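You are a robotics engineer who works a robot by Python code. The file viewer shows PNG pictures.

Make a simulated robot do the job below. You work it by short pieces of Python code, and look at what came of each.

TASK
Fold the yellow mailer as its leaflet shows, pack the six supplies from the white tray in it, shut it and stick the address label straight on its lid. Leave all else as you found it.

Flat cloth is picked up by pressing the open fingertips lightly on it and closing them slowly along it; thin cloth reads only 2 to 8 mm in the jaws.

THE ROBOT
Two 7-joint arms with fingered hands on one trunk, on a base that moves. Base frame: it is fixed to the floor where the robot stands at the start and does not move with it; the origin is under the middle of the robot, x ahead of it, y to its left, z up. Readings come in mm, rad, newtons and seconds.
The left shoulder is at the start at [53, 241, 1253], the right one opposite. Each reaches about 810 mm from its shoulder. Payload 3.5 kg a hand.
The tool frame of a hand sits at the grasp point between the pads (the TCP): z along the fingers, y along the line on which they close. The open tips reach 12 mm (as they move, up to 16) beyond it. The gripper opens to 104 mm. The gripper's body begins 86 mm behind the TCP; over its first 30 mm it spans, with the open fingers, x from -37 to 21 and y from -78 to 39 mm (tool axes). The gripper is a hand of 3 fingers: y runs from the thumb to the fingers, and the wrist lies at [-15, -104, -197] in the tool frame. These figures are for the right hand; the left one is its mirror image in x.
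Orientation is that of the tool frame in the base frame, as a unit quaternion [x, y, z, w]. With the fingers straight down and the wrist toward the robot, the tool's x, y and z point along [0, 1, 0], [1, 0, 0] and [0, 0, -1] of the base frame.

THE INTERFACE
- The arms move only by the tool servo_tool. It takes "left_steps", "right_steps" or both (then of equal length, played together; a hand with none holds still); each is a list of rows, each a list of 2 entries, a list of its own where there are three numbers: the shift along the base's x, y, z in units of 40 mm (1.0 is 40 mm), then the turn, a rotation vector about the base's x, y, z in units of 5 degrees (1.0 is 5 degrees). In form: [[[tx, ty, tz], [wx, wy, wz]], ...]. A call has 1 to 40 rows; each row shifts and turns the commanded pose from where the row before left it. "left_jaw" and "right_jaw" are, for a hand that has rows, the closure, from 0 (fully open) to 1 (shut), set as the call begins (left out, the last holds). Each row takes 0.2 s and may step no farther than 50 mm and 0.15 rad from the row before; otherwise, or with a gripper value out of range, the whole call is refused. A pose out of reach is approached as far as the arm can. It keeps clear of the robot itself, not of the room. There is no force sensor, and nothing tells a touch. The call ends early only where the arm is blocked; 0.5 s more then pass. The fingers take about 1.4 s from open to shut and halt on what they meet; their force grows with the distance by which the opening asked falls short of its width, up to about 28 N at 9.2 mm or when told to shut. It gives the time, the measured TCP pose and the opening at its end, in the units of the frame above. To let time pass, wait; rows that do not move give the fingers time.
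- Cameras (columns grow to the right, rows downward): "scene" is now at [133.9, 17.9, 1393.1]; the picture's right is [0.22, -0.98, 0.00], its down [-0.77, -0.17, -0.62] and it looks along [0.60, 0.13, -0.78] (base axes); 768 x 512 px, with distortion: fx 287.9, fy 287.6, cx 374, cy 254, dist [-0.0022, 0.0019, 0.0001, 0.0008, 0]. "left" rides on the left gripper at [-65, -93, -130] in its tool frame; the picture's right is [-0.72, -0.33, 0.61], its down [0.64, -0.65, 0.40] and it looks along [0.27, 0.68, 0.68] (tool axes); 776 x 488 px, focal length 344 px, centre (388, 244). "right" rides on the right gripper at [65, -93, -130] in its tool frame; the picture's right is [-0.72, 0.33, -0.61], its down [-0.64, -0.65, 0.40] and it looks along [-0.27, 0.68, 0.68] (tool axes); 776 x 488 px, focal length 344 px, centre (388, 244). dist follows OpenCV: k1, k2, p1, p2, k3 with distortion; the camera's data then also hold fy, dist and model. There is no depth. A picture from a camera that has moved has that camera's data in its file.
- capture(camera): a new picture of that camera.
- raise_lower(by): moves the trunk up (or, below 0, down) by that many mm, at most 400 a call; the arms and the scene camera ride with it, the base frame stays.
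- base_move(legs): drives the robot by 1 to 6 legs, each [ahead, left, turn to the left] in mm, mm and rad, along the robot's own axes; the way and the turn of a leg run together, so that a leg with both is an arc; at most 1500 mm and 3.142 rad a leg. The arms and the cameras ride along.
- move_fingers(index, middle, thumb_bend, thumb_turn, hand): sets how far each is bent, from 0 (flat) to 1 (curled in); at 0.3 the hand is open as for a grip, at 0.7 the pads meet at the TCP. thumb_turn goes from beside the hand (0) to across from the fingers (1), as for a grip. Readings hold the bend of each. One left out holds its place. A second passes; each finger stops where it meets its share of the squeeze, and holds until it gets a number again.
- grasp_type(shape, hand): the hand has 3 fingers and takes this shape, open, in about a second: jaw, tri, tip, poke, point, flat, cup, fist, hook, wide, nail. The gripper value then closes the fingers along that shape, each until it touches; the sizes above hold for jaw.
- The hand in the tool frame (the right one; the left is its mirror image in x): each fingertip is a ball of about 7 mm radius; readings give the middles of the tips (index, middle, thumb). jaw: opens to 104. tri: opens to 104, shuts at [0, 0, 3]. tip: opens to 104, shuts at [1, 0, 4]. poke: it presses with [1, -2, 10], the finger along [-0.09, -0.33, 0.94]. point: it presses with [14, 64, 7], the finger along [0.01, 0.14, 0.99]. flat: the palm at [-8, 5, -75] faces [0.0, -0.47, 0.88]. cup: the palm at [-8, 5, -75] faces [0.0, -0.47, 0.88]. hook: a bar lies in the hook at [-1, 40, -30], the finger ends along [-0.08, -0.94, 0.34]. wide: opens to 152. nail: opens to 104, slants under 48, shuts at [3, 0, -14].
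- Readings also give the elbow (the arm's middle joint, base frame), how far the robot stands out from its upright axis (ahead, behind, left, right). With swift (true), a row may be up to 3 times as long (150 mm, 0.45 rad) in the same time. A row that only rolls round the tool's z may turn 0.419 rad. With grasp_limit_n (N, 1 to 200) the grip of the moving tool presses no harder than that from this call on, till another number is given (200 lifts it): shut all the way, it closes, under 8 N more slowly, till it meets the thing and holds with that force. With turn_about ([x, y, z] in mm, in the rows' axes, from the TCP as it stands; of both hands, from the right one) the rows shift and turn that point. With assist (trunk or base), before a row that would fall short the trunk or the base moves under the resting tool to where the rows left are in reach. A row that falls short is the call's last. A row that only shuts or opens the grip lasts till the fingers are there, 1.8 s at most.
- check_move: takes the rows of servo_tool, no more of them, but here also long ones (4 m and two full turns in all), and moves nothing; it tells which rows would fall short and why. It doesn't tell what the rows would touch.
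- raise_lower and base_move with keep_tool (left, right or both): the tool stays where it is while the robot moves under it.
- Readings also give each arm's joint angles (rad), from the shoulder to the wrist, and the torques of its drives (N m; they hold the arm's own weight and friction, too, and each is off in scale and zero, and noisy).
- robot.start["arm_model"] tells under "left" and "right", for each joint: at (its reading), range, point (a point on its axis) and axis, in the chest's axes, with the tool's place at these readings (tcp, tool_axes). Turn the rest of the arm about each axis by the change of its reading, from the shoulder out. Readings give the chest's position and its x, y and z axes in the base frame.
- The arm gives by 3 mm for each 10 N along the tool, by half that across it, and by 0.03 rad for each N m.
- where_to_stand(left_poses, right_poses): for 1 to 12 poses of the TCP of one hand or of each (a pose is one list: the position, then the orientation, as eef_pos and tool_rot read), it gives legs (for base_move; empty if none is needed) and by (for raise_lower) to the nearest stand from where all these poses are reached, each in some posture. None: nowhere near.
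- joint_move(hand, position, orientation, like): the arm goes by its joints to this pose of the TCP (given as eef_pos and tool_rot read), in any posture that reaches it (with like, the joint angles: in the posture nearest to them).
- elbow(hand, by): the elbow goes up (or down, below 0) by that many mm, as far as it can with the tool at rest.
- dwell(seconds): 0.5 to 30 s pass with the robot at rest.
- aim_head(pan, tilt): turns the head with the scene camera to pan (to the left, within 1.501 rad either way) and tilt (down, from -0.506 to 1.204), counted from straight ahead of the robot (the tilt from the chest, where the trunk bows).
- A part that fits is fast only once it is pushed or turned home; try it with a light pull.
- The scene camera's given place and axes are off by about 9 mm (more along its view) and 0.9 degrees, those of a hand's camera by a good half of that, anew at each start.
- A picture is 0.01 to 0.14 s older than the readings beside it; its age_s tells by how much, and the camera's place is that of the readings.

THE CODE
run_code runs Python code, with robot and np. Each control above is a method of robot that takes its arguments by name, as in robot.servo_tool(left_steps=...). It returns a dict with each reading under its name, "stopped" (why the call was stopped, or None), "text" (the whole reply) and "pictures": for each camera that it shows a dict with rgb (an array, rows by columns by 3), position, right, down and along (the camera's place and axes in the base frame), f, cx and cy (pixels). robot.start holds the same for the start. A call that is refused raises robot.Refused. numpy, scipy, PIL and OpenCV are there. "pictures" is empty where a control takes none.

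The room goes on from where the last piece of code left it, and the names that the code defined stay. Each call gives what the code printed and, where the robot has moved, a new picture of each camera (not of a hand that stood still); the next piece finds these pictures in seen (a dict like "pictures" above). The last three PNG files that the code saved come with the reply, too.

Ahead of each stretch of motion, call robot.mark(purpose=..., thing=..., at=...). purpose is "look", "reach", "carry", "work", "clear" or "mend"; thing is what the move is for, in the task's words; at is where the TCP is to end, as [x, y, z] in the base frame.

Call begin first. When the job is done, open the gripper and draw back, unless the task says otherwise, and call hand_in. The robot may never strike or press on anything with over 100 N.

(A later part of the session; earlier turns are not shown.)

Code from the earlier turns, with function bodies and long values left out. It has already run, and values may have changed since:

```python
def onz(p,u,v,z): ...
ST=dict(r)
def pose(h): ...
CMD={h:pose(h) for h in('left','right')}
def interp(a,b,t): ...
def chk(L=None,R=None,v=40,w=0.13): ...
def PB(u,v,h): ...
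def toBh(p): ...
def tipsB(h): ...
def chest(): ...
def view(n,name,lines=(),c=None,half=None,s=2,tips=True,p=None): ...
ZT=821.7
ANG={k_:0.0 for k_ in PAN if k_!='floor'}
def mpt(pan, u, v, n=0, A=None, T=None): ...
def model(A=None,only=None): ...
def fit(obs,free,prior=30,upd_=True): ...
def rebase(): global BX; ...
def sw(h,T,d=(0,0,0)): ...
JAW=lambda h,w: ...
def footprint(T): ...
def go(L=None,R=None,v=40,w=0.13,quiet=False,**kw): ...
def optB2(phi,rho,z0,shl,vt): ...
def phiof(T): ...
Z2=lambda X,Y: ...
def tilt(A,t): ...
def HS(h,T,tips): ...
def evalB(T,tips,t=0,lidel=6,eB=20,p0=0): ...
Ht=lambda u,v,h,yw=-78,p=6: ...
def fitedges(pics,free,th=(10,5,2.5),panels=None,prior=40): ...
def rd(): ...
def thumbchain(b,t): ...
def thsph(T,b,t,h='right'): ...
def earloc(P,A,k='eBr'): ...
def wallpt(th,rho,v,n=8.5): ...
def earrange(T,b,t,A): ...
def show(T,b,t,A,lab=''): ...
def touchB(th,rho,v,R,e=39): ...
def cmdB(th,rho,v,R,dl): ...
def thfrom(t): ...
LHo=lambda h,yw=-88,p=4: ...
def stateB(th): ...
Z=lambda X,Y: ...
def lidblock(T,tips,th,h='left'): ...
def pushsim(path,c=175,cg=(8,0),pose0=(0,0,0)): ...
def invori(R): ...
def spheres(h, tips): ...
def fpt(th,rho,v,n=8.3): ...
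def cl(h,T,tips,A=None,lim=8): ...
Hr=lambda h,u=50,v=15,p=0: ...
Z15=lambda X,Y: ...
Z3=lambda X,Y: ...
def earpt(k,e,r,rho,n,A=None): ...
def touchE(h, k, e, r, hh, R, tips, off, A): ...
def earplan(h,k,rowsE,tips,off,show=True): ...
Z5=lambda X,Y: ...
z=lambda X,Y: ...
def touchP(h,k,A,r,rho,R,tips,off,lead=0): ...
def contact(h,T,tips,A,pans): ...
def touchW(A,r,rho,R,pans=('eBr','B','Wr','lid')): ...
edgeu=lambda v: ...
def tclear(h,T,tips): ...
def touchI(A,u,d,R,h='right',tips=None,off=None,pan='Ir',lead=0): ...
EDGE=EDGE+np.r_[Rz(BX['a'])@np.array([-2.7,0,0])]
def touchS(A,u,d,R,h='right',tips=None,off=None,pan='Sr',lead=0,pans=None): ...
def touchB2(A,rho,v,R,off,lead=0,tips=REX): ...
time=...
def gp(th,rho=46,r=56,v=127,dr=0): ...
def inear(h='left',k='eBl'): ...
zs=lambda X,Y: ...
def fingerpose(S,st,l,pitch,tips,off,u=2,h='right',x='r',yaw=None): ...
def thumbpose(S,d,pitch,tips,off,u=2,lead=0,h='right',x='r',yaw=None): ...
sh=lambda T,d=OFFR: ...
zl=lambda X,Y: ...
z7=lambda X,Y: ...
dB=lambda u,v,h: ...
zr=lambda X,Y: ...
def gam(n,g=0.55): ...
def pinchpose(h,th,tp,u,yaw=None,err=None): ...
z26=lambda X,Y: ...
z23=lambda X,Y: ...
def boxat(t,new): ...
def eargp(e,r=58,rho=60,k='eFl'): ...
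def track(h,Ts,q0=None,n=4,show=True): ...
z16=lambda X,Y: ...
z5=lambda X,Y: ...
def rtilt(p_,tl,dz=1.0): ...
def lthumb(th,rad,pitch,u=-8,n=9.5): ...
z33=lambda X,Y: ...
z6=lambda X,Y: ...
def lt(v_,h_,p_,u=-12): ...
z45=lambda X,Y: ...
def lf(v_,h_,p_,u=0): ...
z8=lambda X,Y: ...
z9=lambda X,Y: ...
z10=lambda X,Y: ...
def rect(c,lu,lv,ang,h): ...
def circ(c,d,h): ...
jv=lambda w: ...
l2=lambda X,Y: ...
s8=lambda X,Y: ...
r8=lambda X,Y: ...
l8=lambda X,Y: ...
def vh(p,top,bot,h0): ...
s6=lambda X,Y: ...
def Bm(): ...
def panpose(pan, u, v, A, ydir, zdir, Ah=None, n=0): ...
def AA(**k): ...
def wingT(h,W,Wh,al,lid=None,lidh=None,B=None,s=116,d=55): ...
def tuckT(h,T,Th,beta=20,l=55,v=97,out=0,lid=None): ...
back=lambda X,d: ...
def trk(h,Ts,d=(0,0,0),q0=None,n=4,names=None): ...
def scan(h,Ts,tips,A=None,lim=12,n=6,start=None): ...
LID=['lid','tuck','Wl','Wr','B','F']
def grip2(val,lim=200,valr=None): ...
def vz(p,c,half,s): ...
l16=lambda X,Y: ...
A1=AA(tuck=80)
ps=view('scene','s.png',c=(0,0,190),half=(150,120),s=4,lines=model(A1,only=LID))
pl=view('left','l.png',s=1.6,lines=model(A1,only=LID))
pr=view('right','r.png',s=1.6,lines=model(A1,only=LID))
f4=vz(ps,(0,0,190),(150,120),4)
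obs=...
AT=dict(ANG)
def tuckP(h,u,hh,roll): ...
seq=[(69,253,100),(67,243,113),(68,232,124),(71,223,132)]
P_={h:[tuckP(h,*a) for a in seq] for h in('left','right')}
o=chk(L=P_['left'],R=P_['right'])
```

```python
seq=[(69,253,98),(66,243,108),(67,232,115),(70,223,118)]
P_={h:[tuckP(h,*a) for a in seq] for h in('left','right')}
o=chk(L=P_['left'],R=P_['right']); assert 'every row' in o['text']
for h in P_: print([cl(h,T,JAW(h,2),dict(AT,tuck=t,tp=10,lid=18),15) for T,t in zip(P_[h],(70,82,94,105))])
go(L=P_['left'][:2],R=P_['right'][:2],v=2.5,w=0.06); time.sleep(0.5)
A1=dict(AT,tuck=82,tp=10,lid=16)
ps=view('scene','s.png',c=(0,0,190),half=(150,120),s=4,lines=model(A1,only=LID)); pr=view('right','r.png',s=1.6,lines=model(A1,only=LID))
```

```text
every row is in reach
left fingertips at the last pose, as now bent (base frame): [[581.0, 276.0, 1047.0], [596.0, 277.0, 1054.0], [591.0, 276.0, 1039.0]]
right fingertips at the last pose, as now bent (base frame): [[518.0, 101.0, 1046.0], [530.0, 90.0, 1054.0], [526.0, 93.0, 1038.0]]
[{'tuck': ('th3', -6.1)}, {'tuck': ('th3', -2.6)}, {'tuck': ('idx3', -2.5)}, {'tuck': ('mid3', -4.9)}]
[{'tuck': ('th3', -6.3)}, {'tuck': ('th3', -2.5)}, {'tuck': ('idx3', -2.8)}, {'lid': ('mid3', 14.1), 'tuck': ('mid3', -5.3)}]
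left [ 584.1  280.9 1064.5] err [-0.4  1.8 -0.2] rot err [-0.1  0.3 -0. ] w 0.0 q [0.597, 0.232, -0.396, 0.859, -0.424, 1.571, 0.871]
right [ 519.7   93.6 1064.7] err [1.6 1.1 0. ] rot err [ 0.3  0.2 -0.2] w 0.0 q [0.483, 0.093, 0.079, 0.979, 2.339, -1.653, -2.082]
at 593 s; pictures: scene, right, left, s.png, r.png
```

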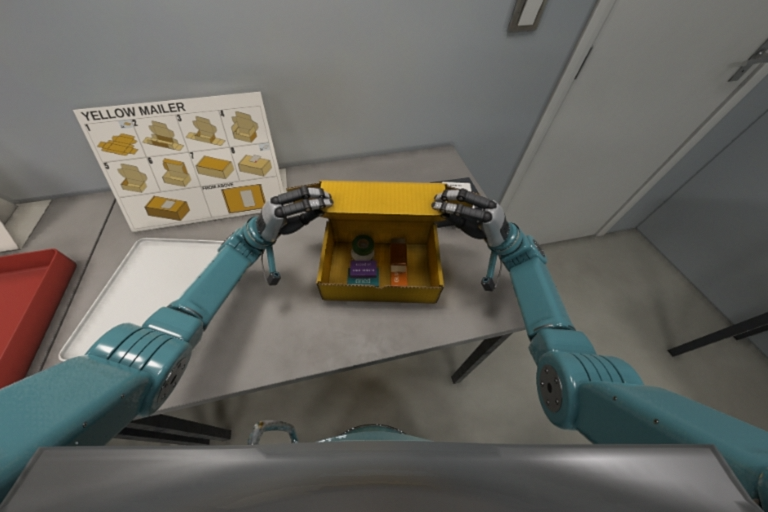

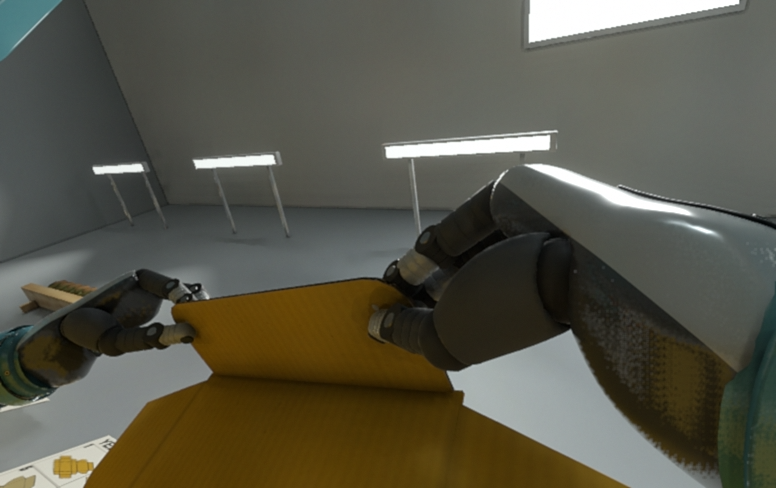

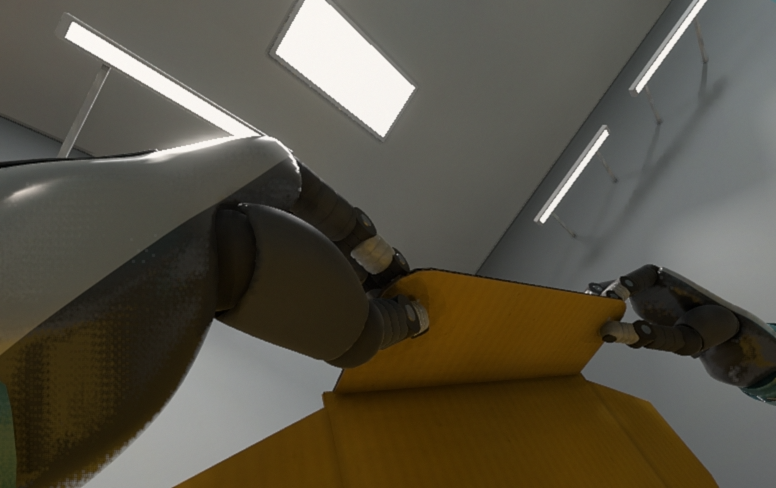

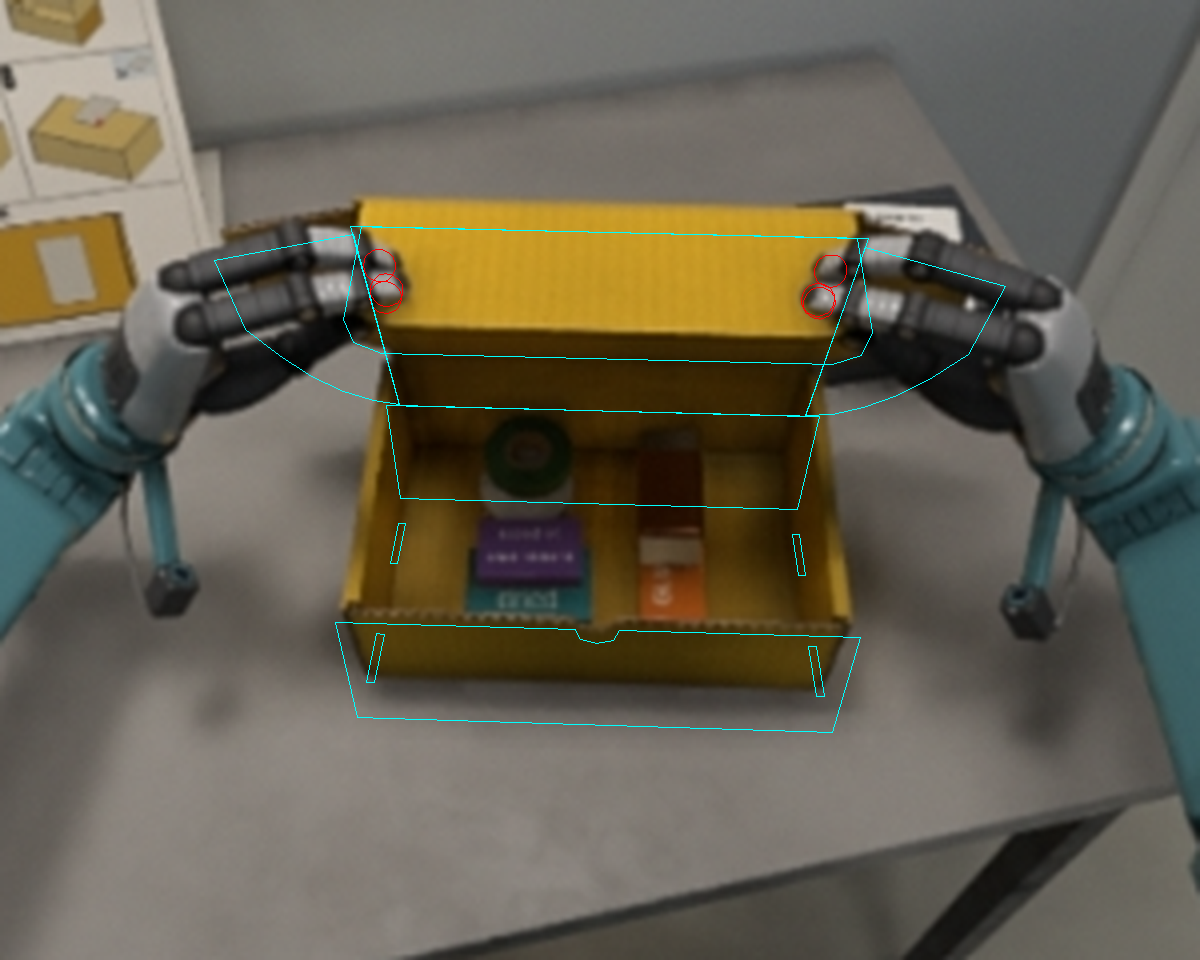

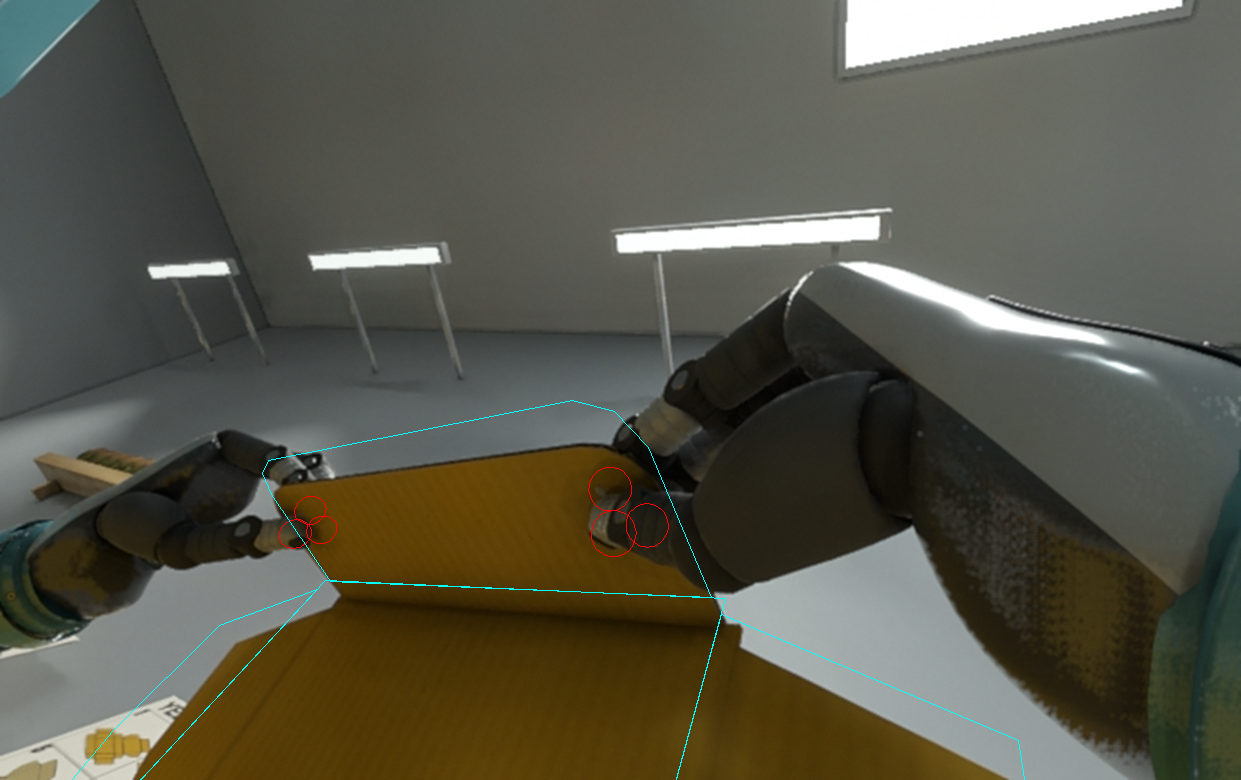

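```python
pl=view('left','l.png',s=1.6)
f4=vz(ps,(0,0,190),(150,120),4)
obs=[(ps,f4(347,611),('F',-168,128)),(ps,f4(848,625),('F',-168,-128)),(ps,f4(368,674),('F',-85,128)),(ps,f4(826,686),('F',-85,-128)),(ps,f4(415,445),('B',85,122)),(ps,f4(787,453),('B',85,-122)),
(ps,f4(224,234),('Wl',300,193.5)),(ps,f4(358,200),('lid',332,120)),(ps,f4(862,212),('lid',332,-120)),
(pl,l16(517,628),('lid',332,120)),(pl,l16(935,598),('lid',332,-120)),(pr,l16(741,625),('lid',332,-120)),(pr,l16(338,601),('lid',332,120)),(pl,l16(1040,643),('Wr',300,-193.5)),(pr,l16(236,642),('Wl',300,193.5))]
ANG.update(tp=0,lid=20,du=75)
fit(obs,['du','dv','yaw','B','lid','tp'],prior=100)
print(mpt('lid',332,0).round(1),mpt('lid',168,0).round(1),mpt('floor',-85,0).round(1),toBh(pose('left')[0]))
for t in (65,75,85): print(t,mpt('tuck',332+53,0,A=AA(tuck=t)).round(1))
view('scene','s.png',c=(0,0,190),half=(150,120),s=4,lines=model(AA(tuck=78),only=LID),p=ps)
```

```text
{'du': 69.7, 'dv': 0.1, 'yaw': -0.1, 'B': 100.0, 'lid': 2.7, 'tp': 3.5} res [0.9 1.1 3.1 3.2 4.1 4.4 1.9 1.5 1.2 7.7 2.5 5.3 0.2 5.4 2.1]
[118.6  -0.  244.2] [144.6  -0.1  83.6] [-14.3   0.2  12.1] [ 65.02 100.58 242.8 ]
65 [ 68.    0.1 258.5]
75 [ 66.3   0.1 249.5]
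85 [ 66.2   0.1 240.4]
at 593 s; pictures: l.png, s.png
```

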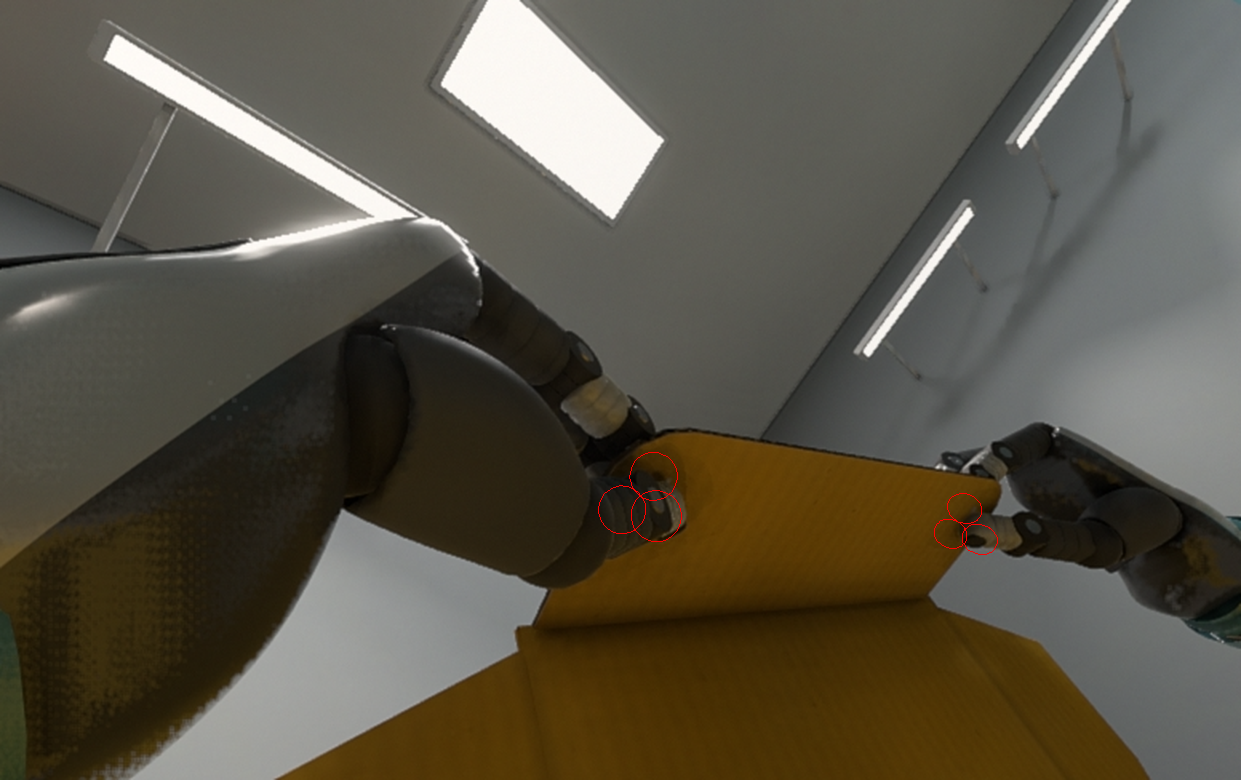

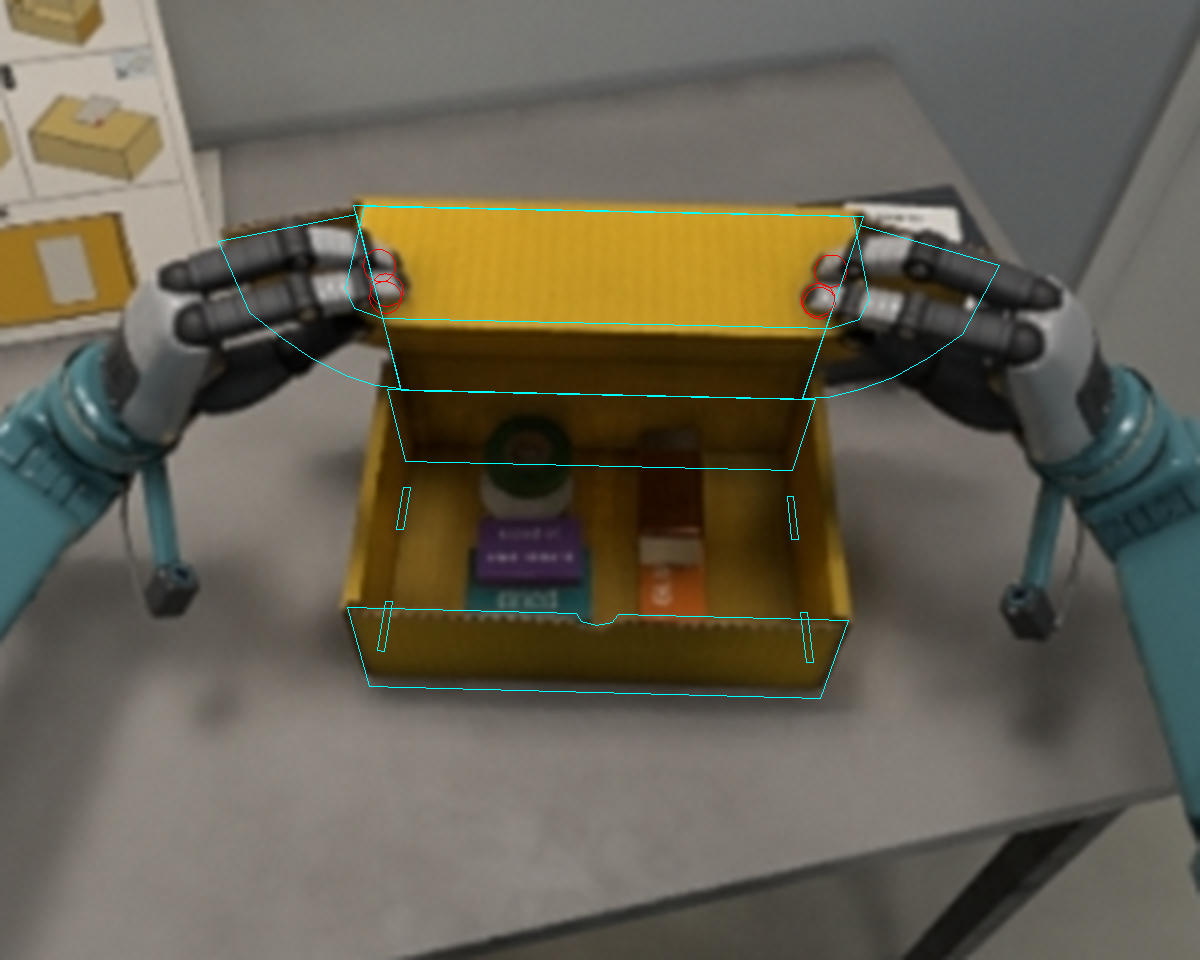

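```python
ANG.update(tp=0.,B=86.,lid=2.5,du=39.,dv=0.,yaw=0.)
robot.mark(purpose='mend',thing='yellow mailer, slid back while folding the tuck',at=[float(x) for x in PB(38,99,283)])
seq=[(61,260,88),(52,274,68),(38,282,54)]
P_={h:[tuckP(h,*a) for a in seq] for h in('left','right')}
o=chk(L=P_['left'],R=P_['right']); assert 'every row' in o['text']
go(L=P_['left'],R=P_['right'],v=6,w=0.1); time.sleep(1.0)
A1=AA(du=15,lid=14,tuck=38)
ps=view('scene','s.png',c=(0,0,190),half=(150,120),s=4,lines=model(A1,only=LID)); pl=view('left','l.png',s=1.6,lines=model(A1,only=LID)); pr=view('right','r.png',s=1.6,lines=model(A1,only=LID))
```

```text
every row is in reach
left fingertips at the last pose, as now bent (base frame): [[557.0, 285.0, 1110.0], [568.0, 287.0, 1100.0], [554.0, 289.0, 1098.0]]
right fingertips at the last pose, as now bent (base frame): [[492.0, 110.0, 1110.0], [501.0, 99.0, 1099.0], [488.0, 107.0, 1097.0]]
left [ 557.7  289.  1104.7] err [-0.4  0.5  1. ] rot err [0.  0.2 0.4] w 0.0 q [0.269, 0.644, -0.504, 1.834, -0.339, 0.428, 1.726]
right [ 492.1  102.5 1103.4] err [ 0.4  0.6 -0.3] rot err [ 0.1  0.1 -0.3] w 0.0 q [0.073, 0.398, -0.124, 1.894, 2.171, -0.609, -0.929]
at 596 s; pictures: scene, right, left, s.png, l.png, r.png
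```

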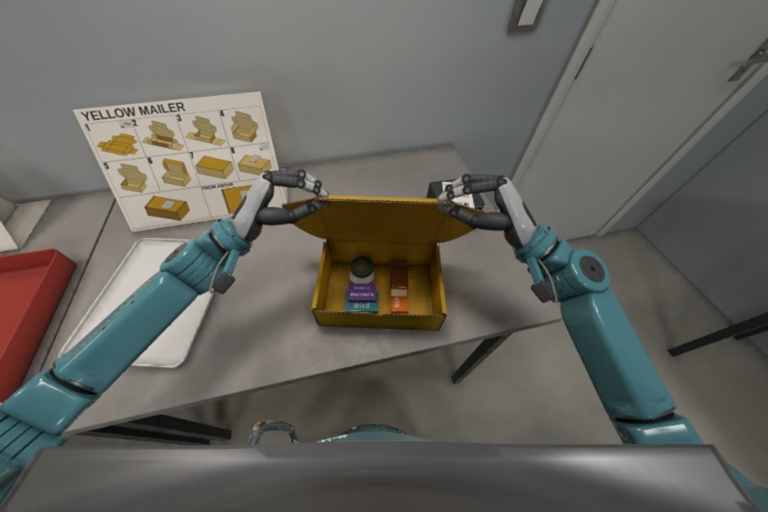

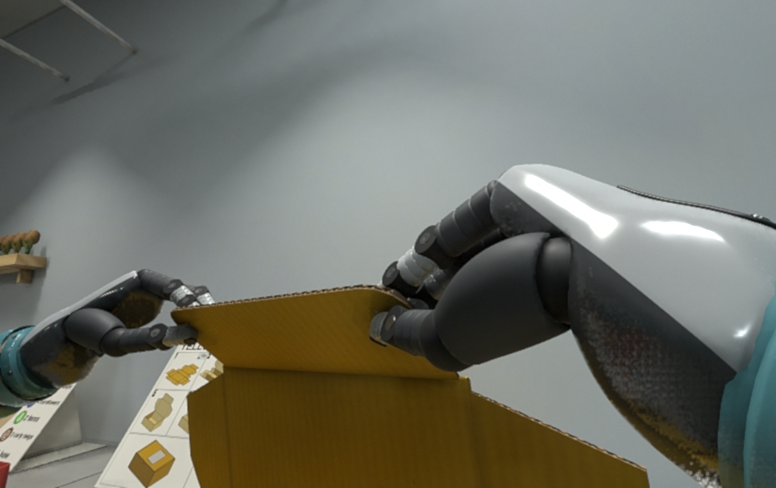

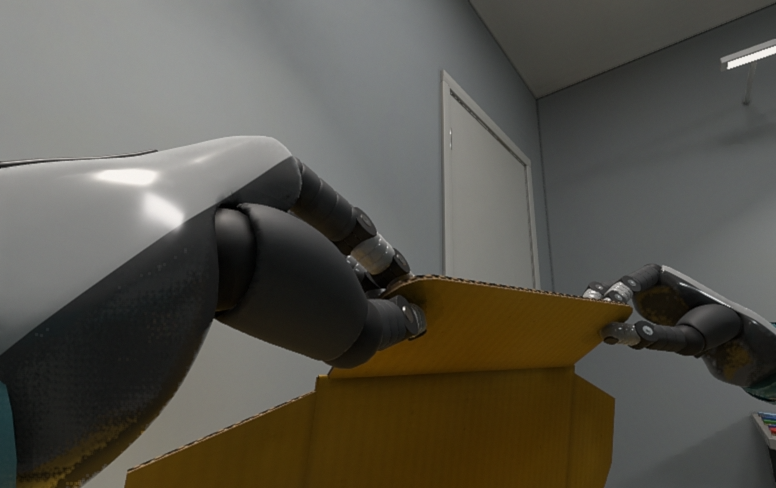

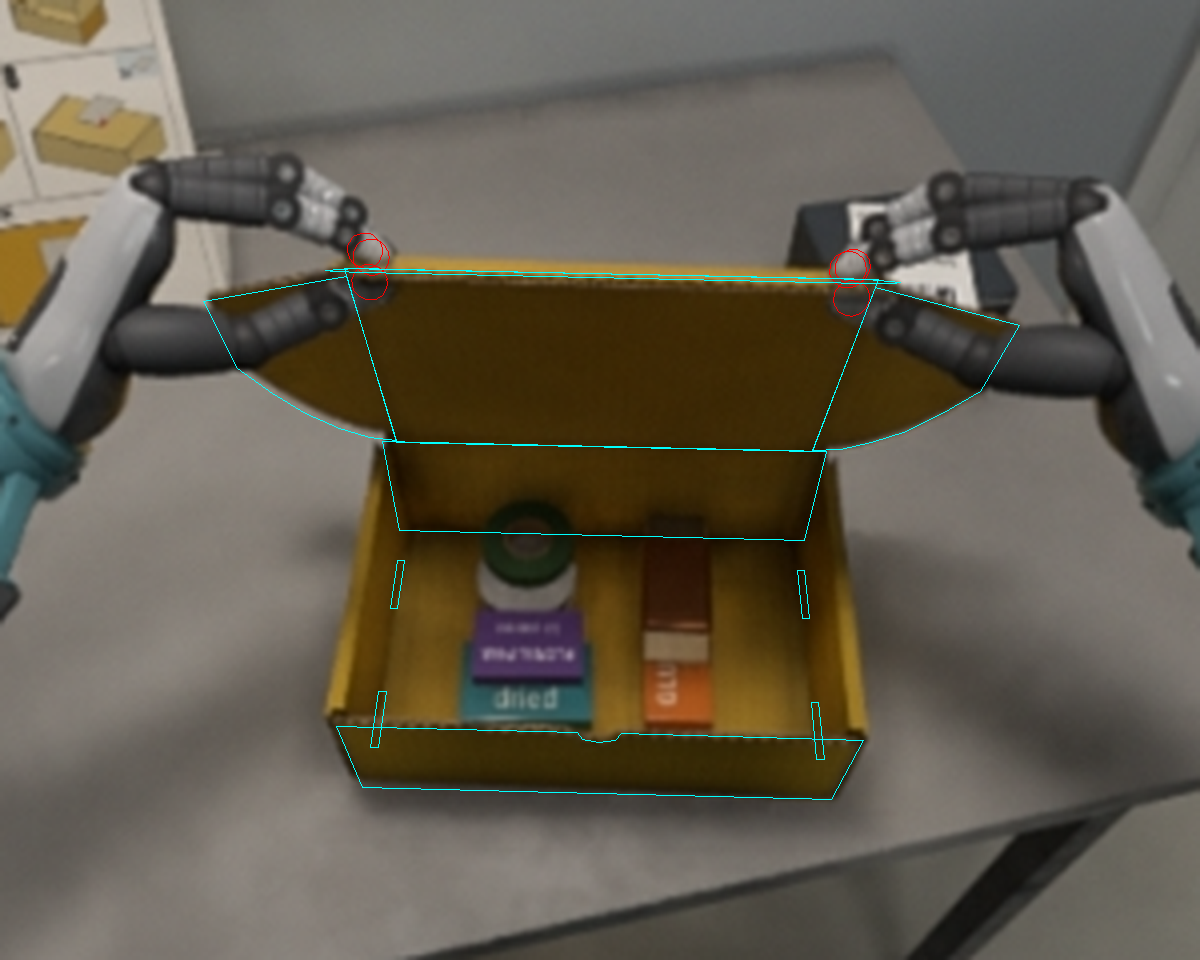

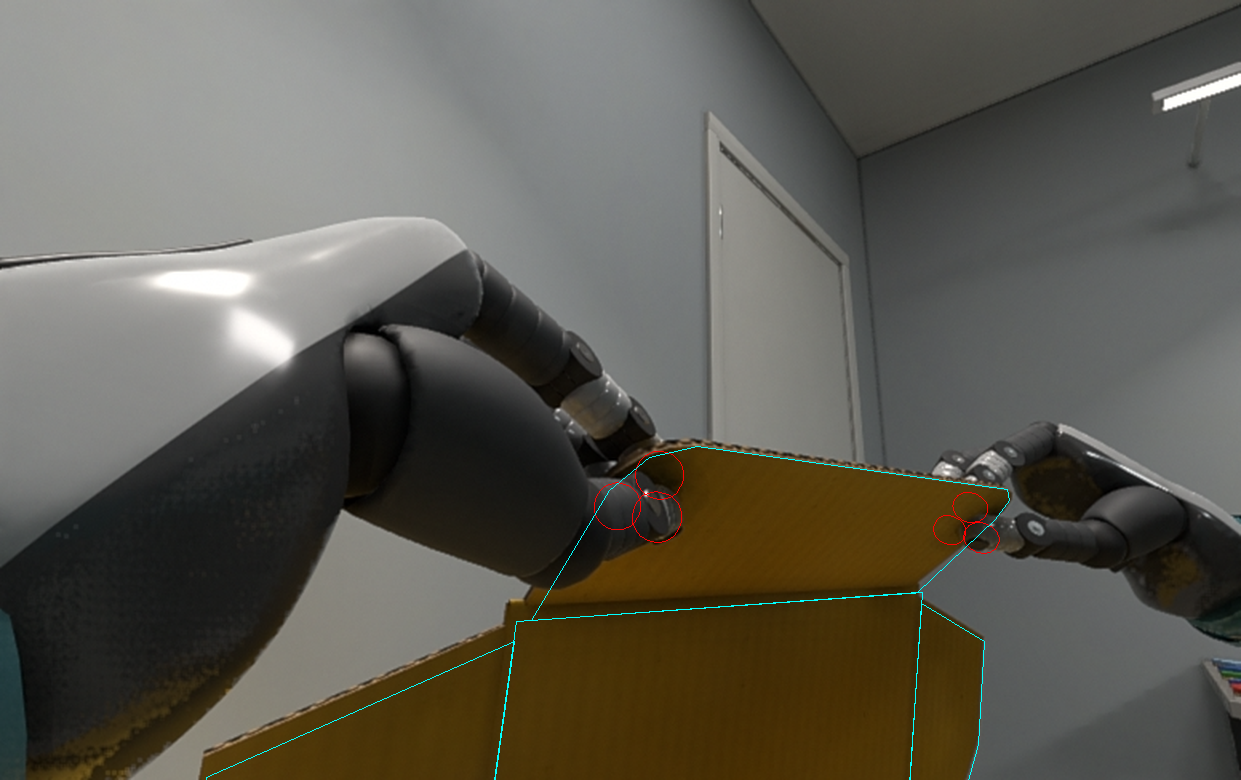

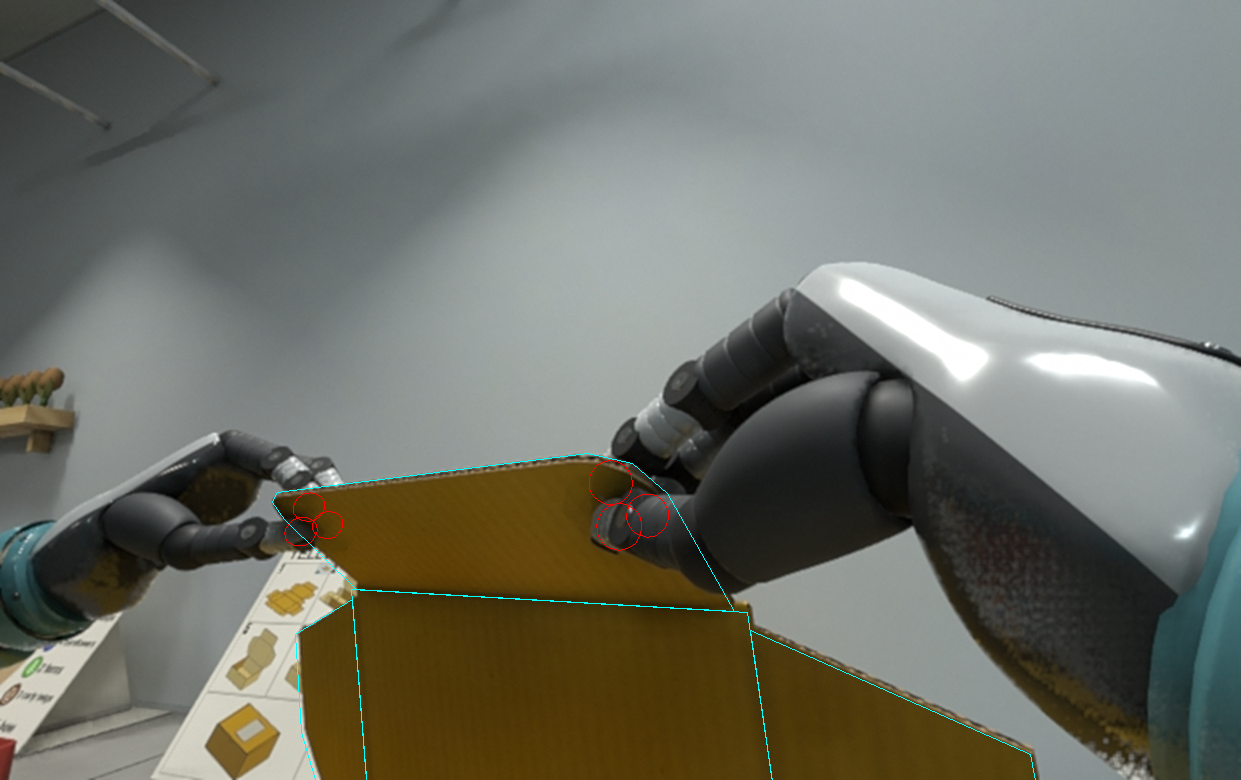

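```python
ANG.update(du=16.,B=85.,lid=8.,tuck=36.)
robot.mark(purpose='clear',thing='tuck flap of the lid',at=[float(x) for x in back(CMD['left'],60)[0]])
grip2(jv(50))
W_={}
for h in('left','right'):
    T0=back(CMD[h],55); T2=back(wingT(h,0,28,45),55); 
    W_[h]=[T0,T2]; scan(h,W_[h]+[wingT(h,0,28,45)],JAW(h,40)); print(sw(h,wingT(h,0,28,45)))
chk(L=W_['left']+[wingT('left',0,28,45)],R=W_['right']+[wingT('right',0,28,45)])
go(L=W_['left'][:1],R=W_['right'][:1],v=25); time.sleep(1.0)
ps=view('scene','s.png',c=(0,0,190),half=(150,120),s=4,lines=model(only=LID)); pl=view('left','l.png',s=1.6,lines=model(only=LID)); pr=view('right','r.png',s=1.6,lines=model(only=LID))
```

```text
47.2 [0.51, 0.51, 0.53, 1.0] 49.9 [0.51, 0.51, 0.51, 1.0] None
   left 0 [ 23. 151. 293.] {'tuck': ('mid3', -4.8)}
   left 1 [ 80. 210. 239.] {}
   left 2 [100. 175. 201.] {'Wl': ('th3', 8.3)}
(533, array([124., 338., 352.]))
   right 0 [  23. -151.  293.] {'tuck': ('mid3', -4.8)}
   right 1 [  80. -210.  239.] {}
   right 2 [ 100. -175.  201.] {'Wr': ('mid3', 11.1)}
(519, array([ 124., -338.,  352.]))
every row is in reach
left fingertips at the last pose, as now bent (base frame): [[612.0, 337.0, 1015.0], [612.0, 326.0, 1027.0], [675.0, 343.0, 1023.0]]
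right fingertips at the last pose, as now bent (base frame): [[503.0, 34.0, 1014.0], [511.0, 42.0, 1027.0], [549.0, -12.0, 1022.0]]
left [ 561.1  343.5 1116.4] err [-0.3  1.3  1.2] rot err [ 0.1  0.  -0.1] w 47.2 q [0.183, 0.775, -0.389, 1.874, -0.26, 0.515, 1.751]
right [ 459.6   59.6 1114.9] err [-0.7  1.3 -0.3] rot err [-0.1 -0.1 -0.1] w 50.6 q [0.002, 0.469, 0.023, 1.927, 2.246, -0.702, -0.897]
at 599 s; pictures: scene, right, left, s.png, l.png, r.png
```

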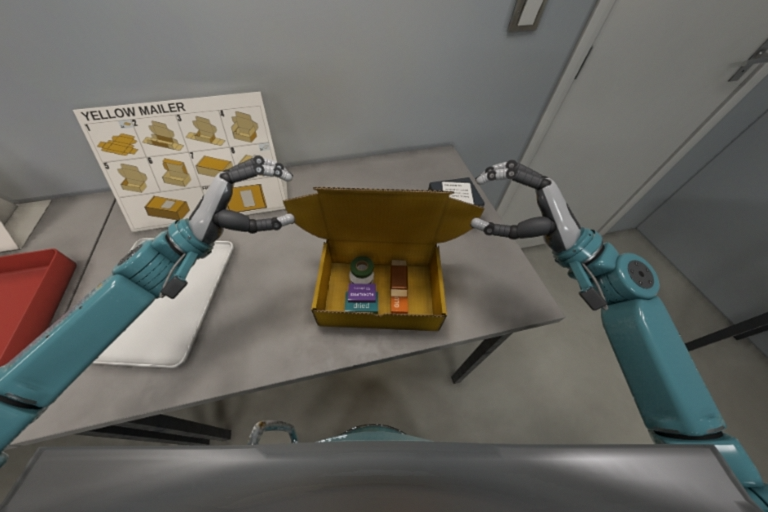

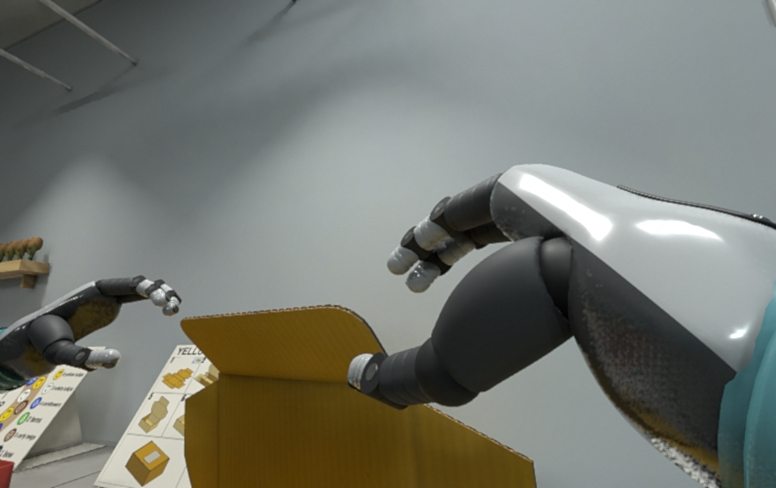

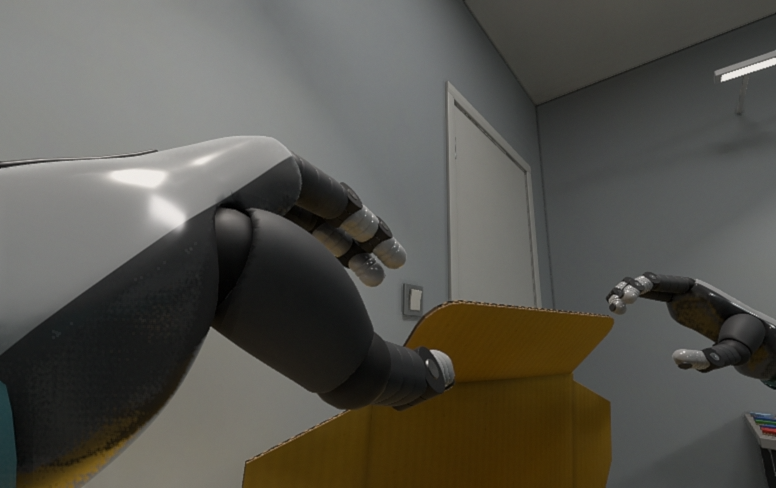

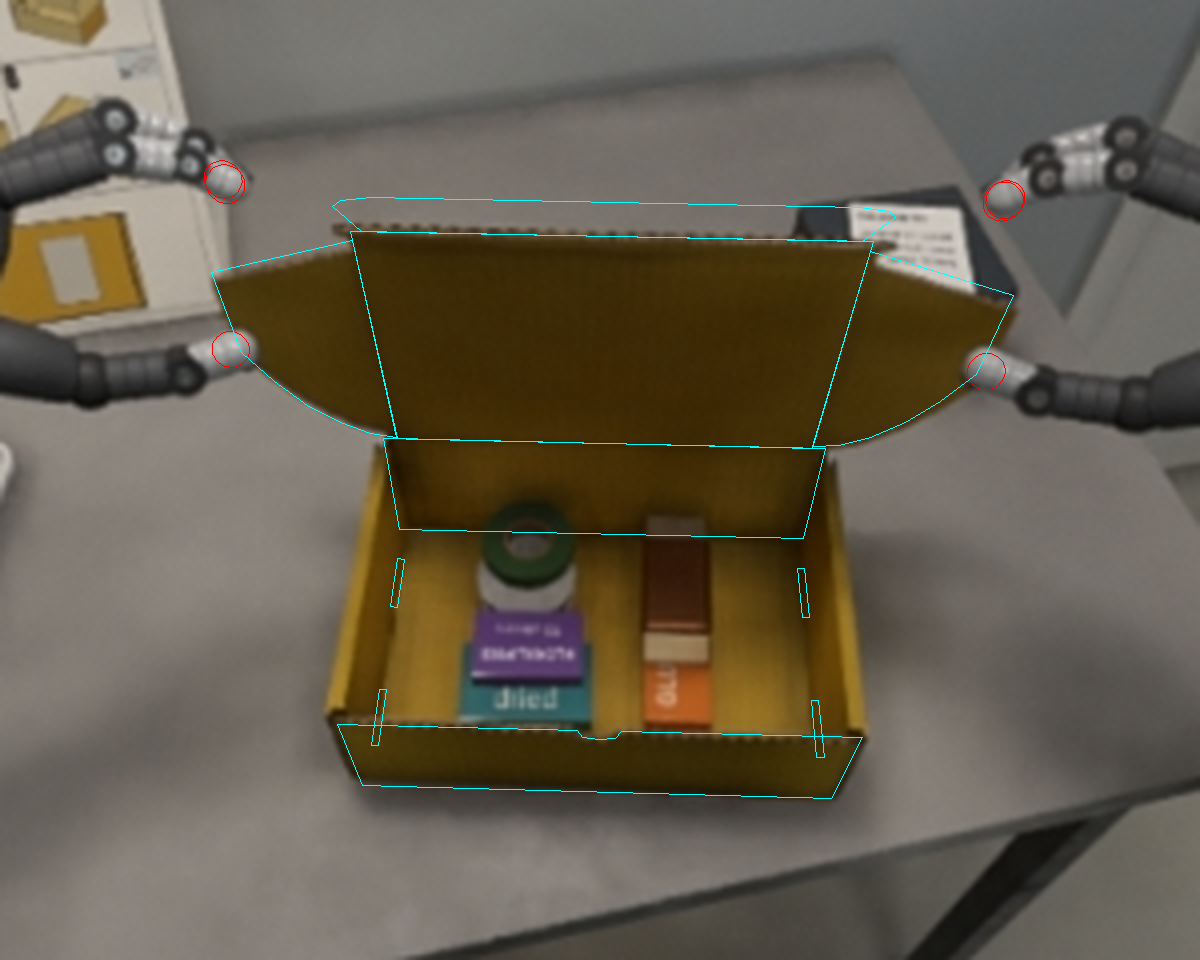

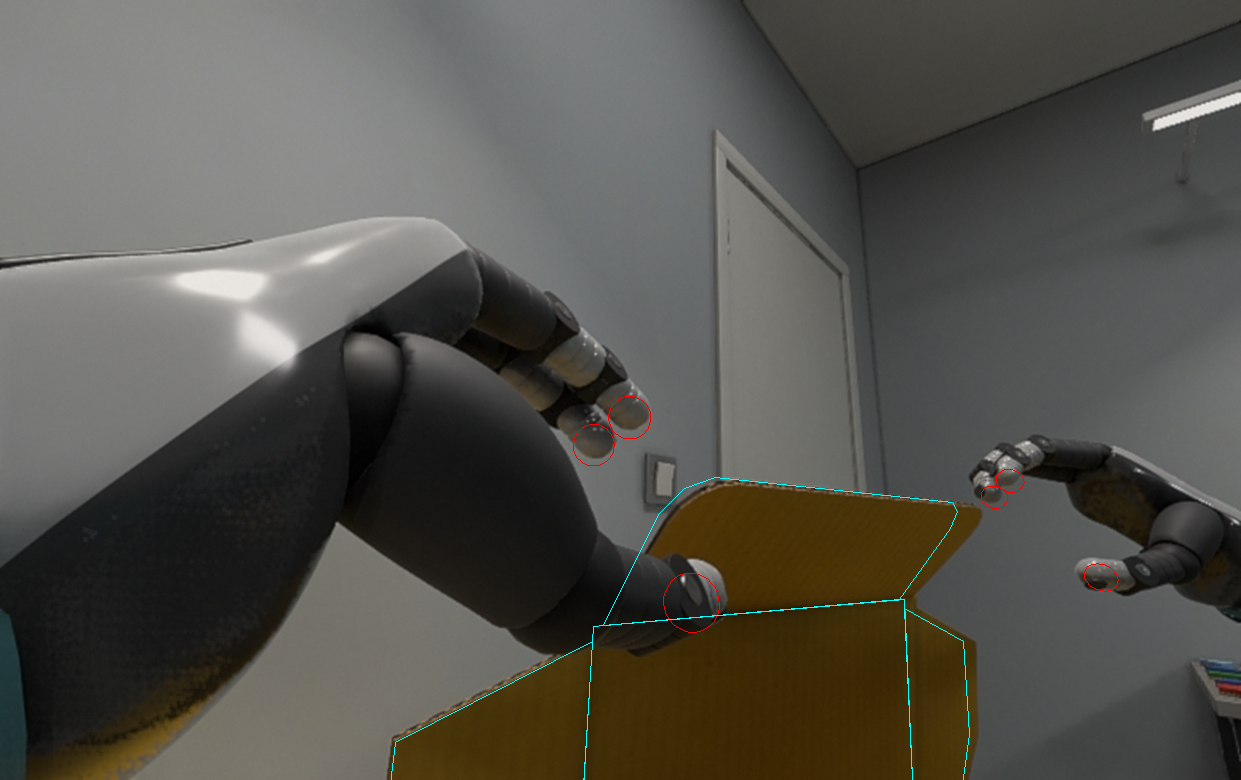

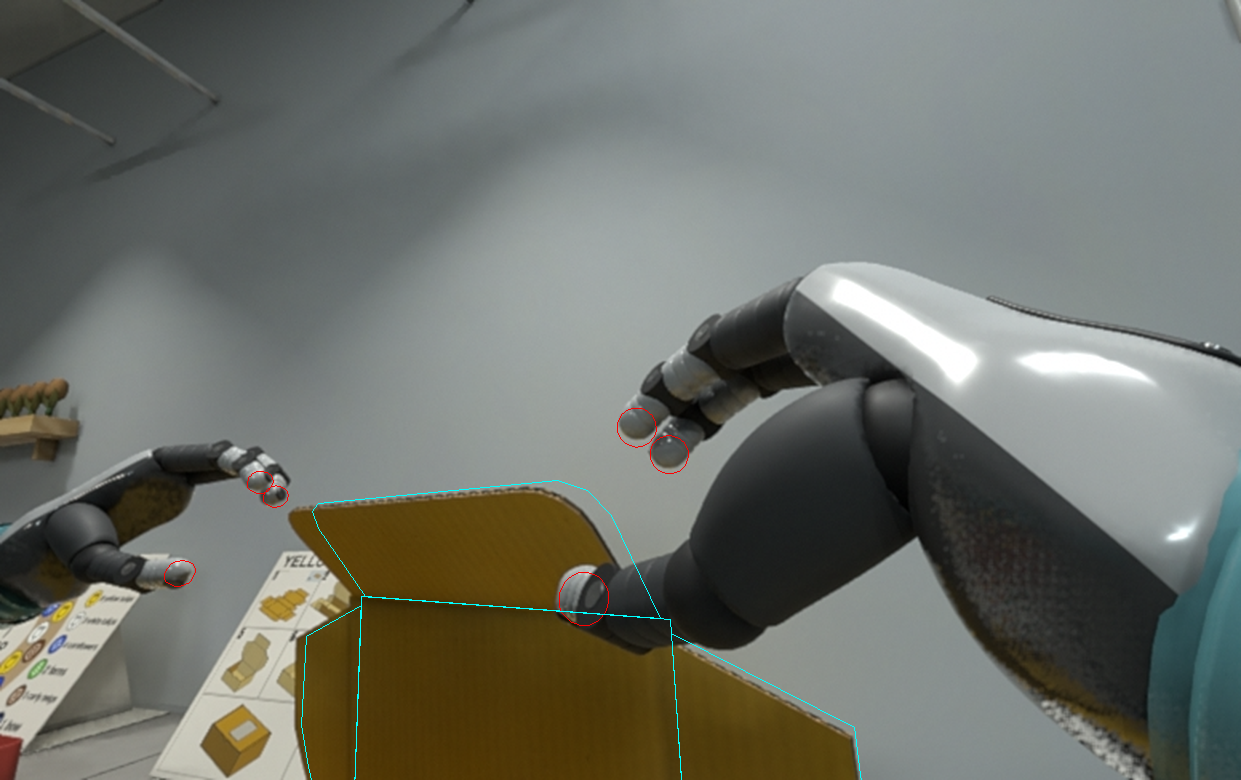

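```python
f4=vz(ps,(0,0,190),(150,120),4)
obs=[(ps,f4(333,716),('F',-168,128)),(ps,f4(864,735),('F',-168,-128)),(ps,f4(357,778),('F',-85,128)),(ps,f4(836,796),('F',-85,-128)),(ps,f4(410,530),('B',85,122)),(ps,f4(795,540),('B',85,-122)),
(ps,f4(214,282),('Wl',300,193.5)),(ps,f4(1015,310),('Wr',300,-193.5)),(ps,f4(392,436),('lid',168,120)),(ps,f4(820,447),('lid',168,-120)),
(pl,l16(917,597),('lid',332,-120)),(pr,l16(350,594),('lid',332,120)),(pl,l16(977,642),('Wr',300,-193.5)),(pr,l16(297,638),('Wl',300,193.5)),(pl,l16(392,738),('Wl',300,193.5)),(pr,l16(853,736),('Wr',300,-193.5)),
(pl,l16(975,506),('tuck',409,-100)),(pr,l16(296,509),('tuck',409,100))]
fit(obs,['du','dv','yaw','lid','tuck','Wl','Wr'],prior=100)
rebase(); E=toBh(EDGE)
for h in('left','right'):
    print(h,sw(h,wingT(h,0,15,50)),sw(h,wingT(h,0,20,50)))
    Ts=[back(wingT(h,0,18,50),55),wingT(h,0,18,50)]; scan(h,Ts,JAW(h,36))
    for W,Wh,lid in [(20,32,6),(50,55,4),(98,96,4),(98,96,28),(98,96,53)]:
        print('   ',W,lid,toBh(wingT(h,W,Wh,50,lid=lid)[0]).round(),sw(h,wingT(h,W,Wh,50,lid=lid)),cl(h,wingT(h,W,Wh,50,lid=lid),JAW(h,2),AA(Wl=W,Wr=W,lid=lid),22))
P_={h:[back(wingT(h,0,18,50),55),wingT(h,0,18,50)]+[wingT(h,W,Wh,50,lid=lid) for W,Wh,lid in [(20,32,6),(50,55,4),(75,76,4),(98,96,4),(98,96,16),(98,96,28),(98,96,40),(98,96,53)]] for h in('left','right')}
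chk(L=P_['left'],R=P_['right'])
```

```text
{'du': 17.1, 'dv': 0.5, 'yaw': -0.2, 'lid': 11.1, 'tuck': 35.4, 'Wl': -4.5, 'Wr': 1.6} res [1.3 0.7 1.2 1.5 0.7 0.6 1.5 0.6 1.3 2.1 3.  2.9 1.8 4.1 4.7 2.6 0.6 0.7]
{'o': array([505.37, 202.66,   0.  ]), 'a': -19.790618167777787}
left (551, array([132., 314., 368.])) (540, array([119., 319., 366.]))
   left 0 [ 63. 209. 241.] {}
   left 1 [ 78. 175. 201.] {'Wl': ('th3', 6.6)}
    20 6 [ 70. 172. 201.] (517, array([ 94., 325., 362.])) {'Wl': ('mid3', -2.2)}
    50 4 [ 50. 155. 202.] (441, array([ 18., 306., 363.])) {'Wl': ('mid3', -1.0)}
    98 4 [ 38. 111. 202.] (338, array([-85., 203., 365.])) {'Wl': ('idx3', -0.3)}
    98 28 [ -6. 111. 170.] (299, array([-184.,  203.,  269.])) {'Wl': ('idx3', -0.3)}
    98 53 [-33. 111. 121.] (374, array([-236.,  203.,  135.])) {'F': ('idx1', 21.0), 'Wl': ('idx3', -0.3)}
right (534, array([ 132., -314.,  368.])) (523, array([ 119., -319.,  366.]))
   right 0 [  63. -209.  241.] {}
   right 1 [  78. -175.  201.] {'Wr': ('mid3', 11.7)}
    20 6 [  70. -172.  201.] (501, array([  94., -325.,  362.])) {'Wr': ('mid3', -2.2)}
    50 4 [  50. -155.  202.] (425, array([  18., -306.,  363.])) {'Wr': ('mid3', -1.0)}
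    98 4 [  38. -111.  202.] (322, array([ -85., -203.,  365.])) {'Wr': ('idx3', -0.3)}
    98 28 [  -6. -111.  170.] (286, array([-184., -203.,  269.])) {'Wr': ('idx3', -0.3)}
    98 53 [ -33. -111.  121.] (366, array([-236., -203.,  135.])) {'F': ('idx1', 21.0), 'Wr': ('idx3', -0.3)}
every row is in reach
left fingertips at the last pose, as now bent (base frame): [[507.0, 289.0, 940.0], [508.0, 289.0, 956.0], [524.0, 351.0, 941.0]]
right fingertips at the last pose, as now bent (base frame): [[453.0, 139.0, 939.0], [453.0, 138.0, 956.0], [426.0, 80.0, 940.0]]
at 599 s; pictures: scene
```

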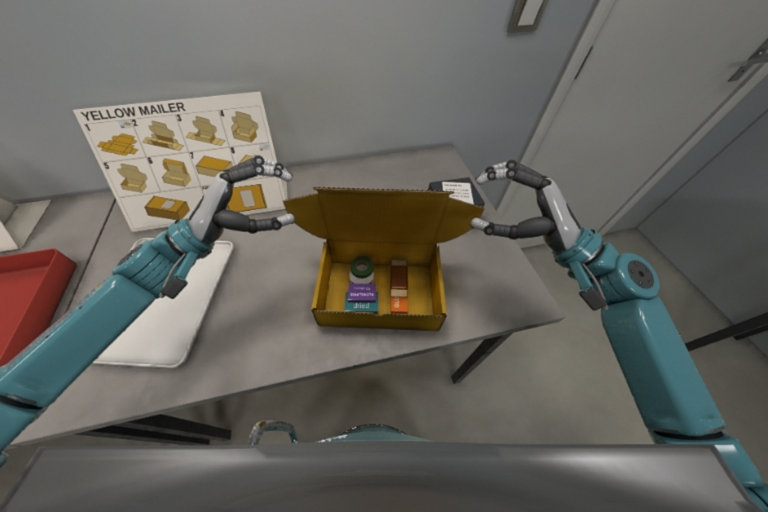

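```python
print('leaflet base',[toBh(onz(ps,*X,ZT)).round() for X in [(286,210),(134,231)]])
for T in [interp(CMD['left'],P_['left'][0],k/4) for k in range(1,5)]+[P_['left'][1]]:
    N,Pb,r_=HS('left',T,JAW('left',36)); i=(Pb[:,0]+r_).argmax(); print(N[i],Pb[i].round(),r_[i])
robot.mark(purpose='reach',thing="lid's two wings",at=[float(x) for x in P_['left'][1][0]])
go(L=P_['left'][:2],R=P_['right'][:2],v=[35,16],left_jaw=jv(38),right_jaw=jv(38)); time.sleep(0.5)
ps=view('scene','s.png',c=(0,0,190),half=(150,120),s=4,lines=model(only=LID)); pl=view('left','l.png',s=1.6,lines=model(only=LID+['Sl'])); pr=view('right','r.png',s=1.6,lines=model(only=LID+['Sr']))
```

```text
leaflet base [array([265., 276.,  -0.]), array([172., 675.,  -0.])]
mid2 [ 36. 161. 318.] 8.0
wrist [ 66. 399. 294.] 45.0
wrist [109. 385. 354.] 45.0
wrist [109. 351. 408.] 45.0
wrist [124. 317. 367.] 45.0
left [ 639.   343.4 1021.6] err [ 0.5  2.2 -0.6] rot err [-0.3  0.3  0.1] w 39.0 q [1.197, 0.471, -0.935, 0.906, -1.276, 1.78, 0.405]
right [ 519.3   12.9 1020.8] err [-0.4  1.9 -1.4] rot err [ 0.3  0.1 -0.1] w 38.8 q [1.058, 0.548, -0.721, 1.068, 1.77, -1.815, -2.637]
at 604 s; pictures: scene, right, left, s.png, l.png, r.png
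```

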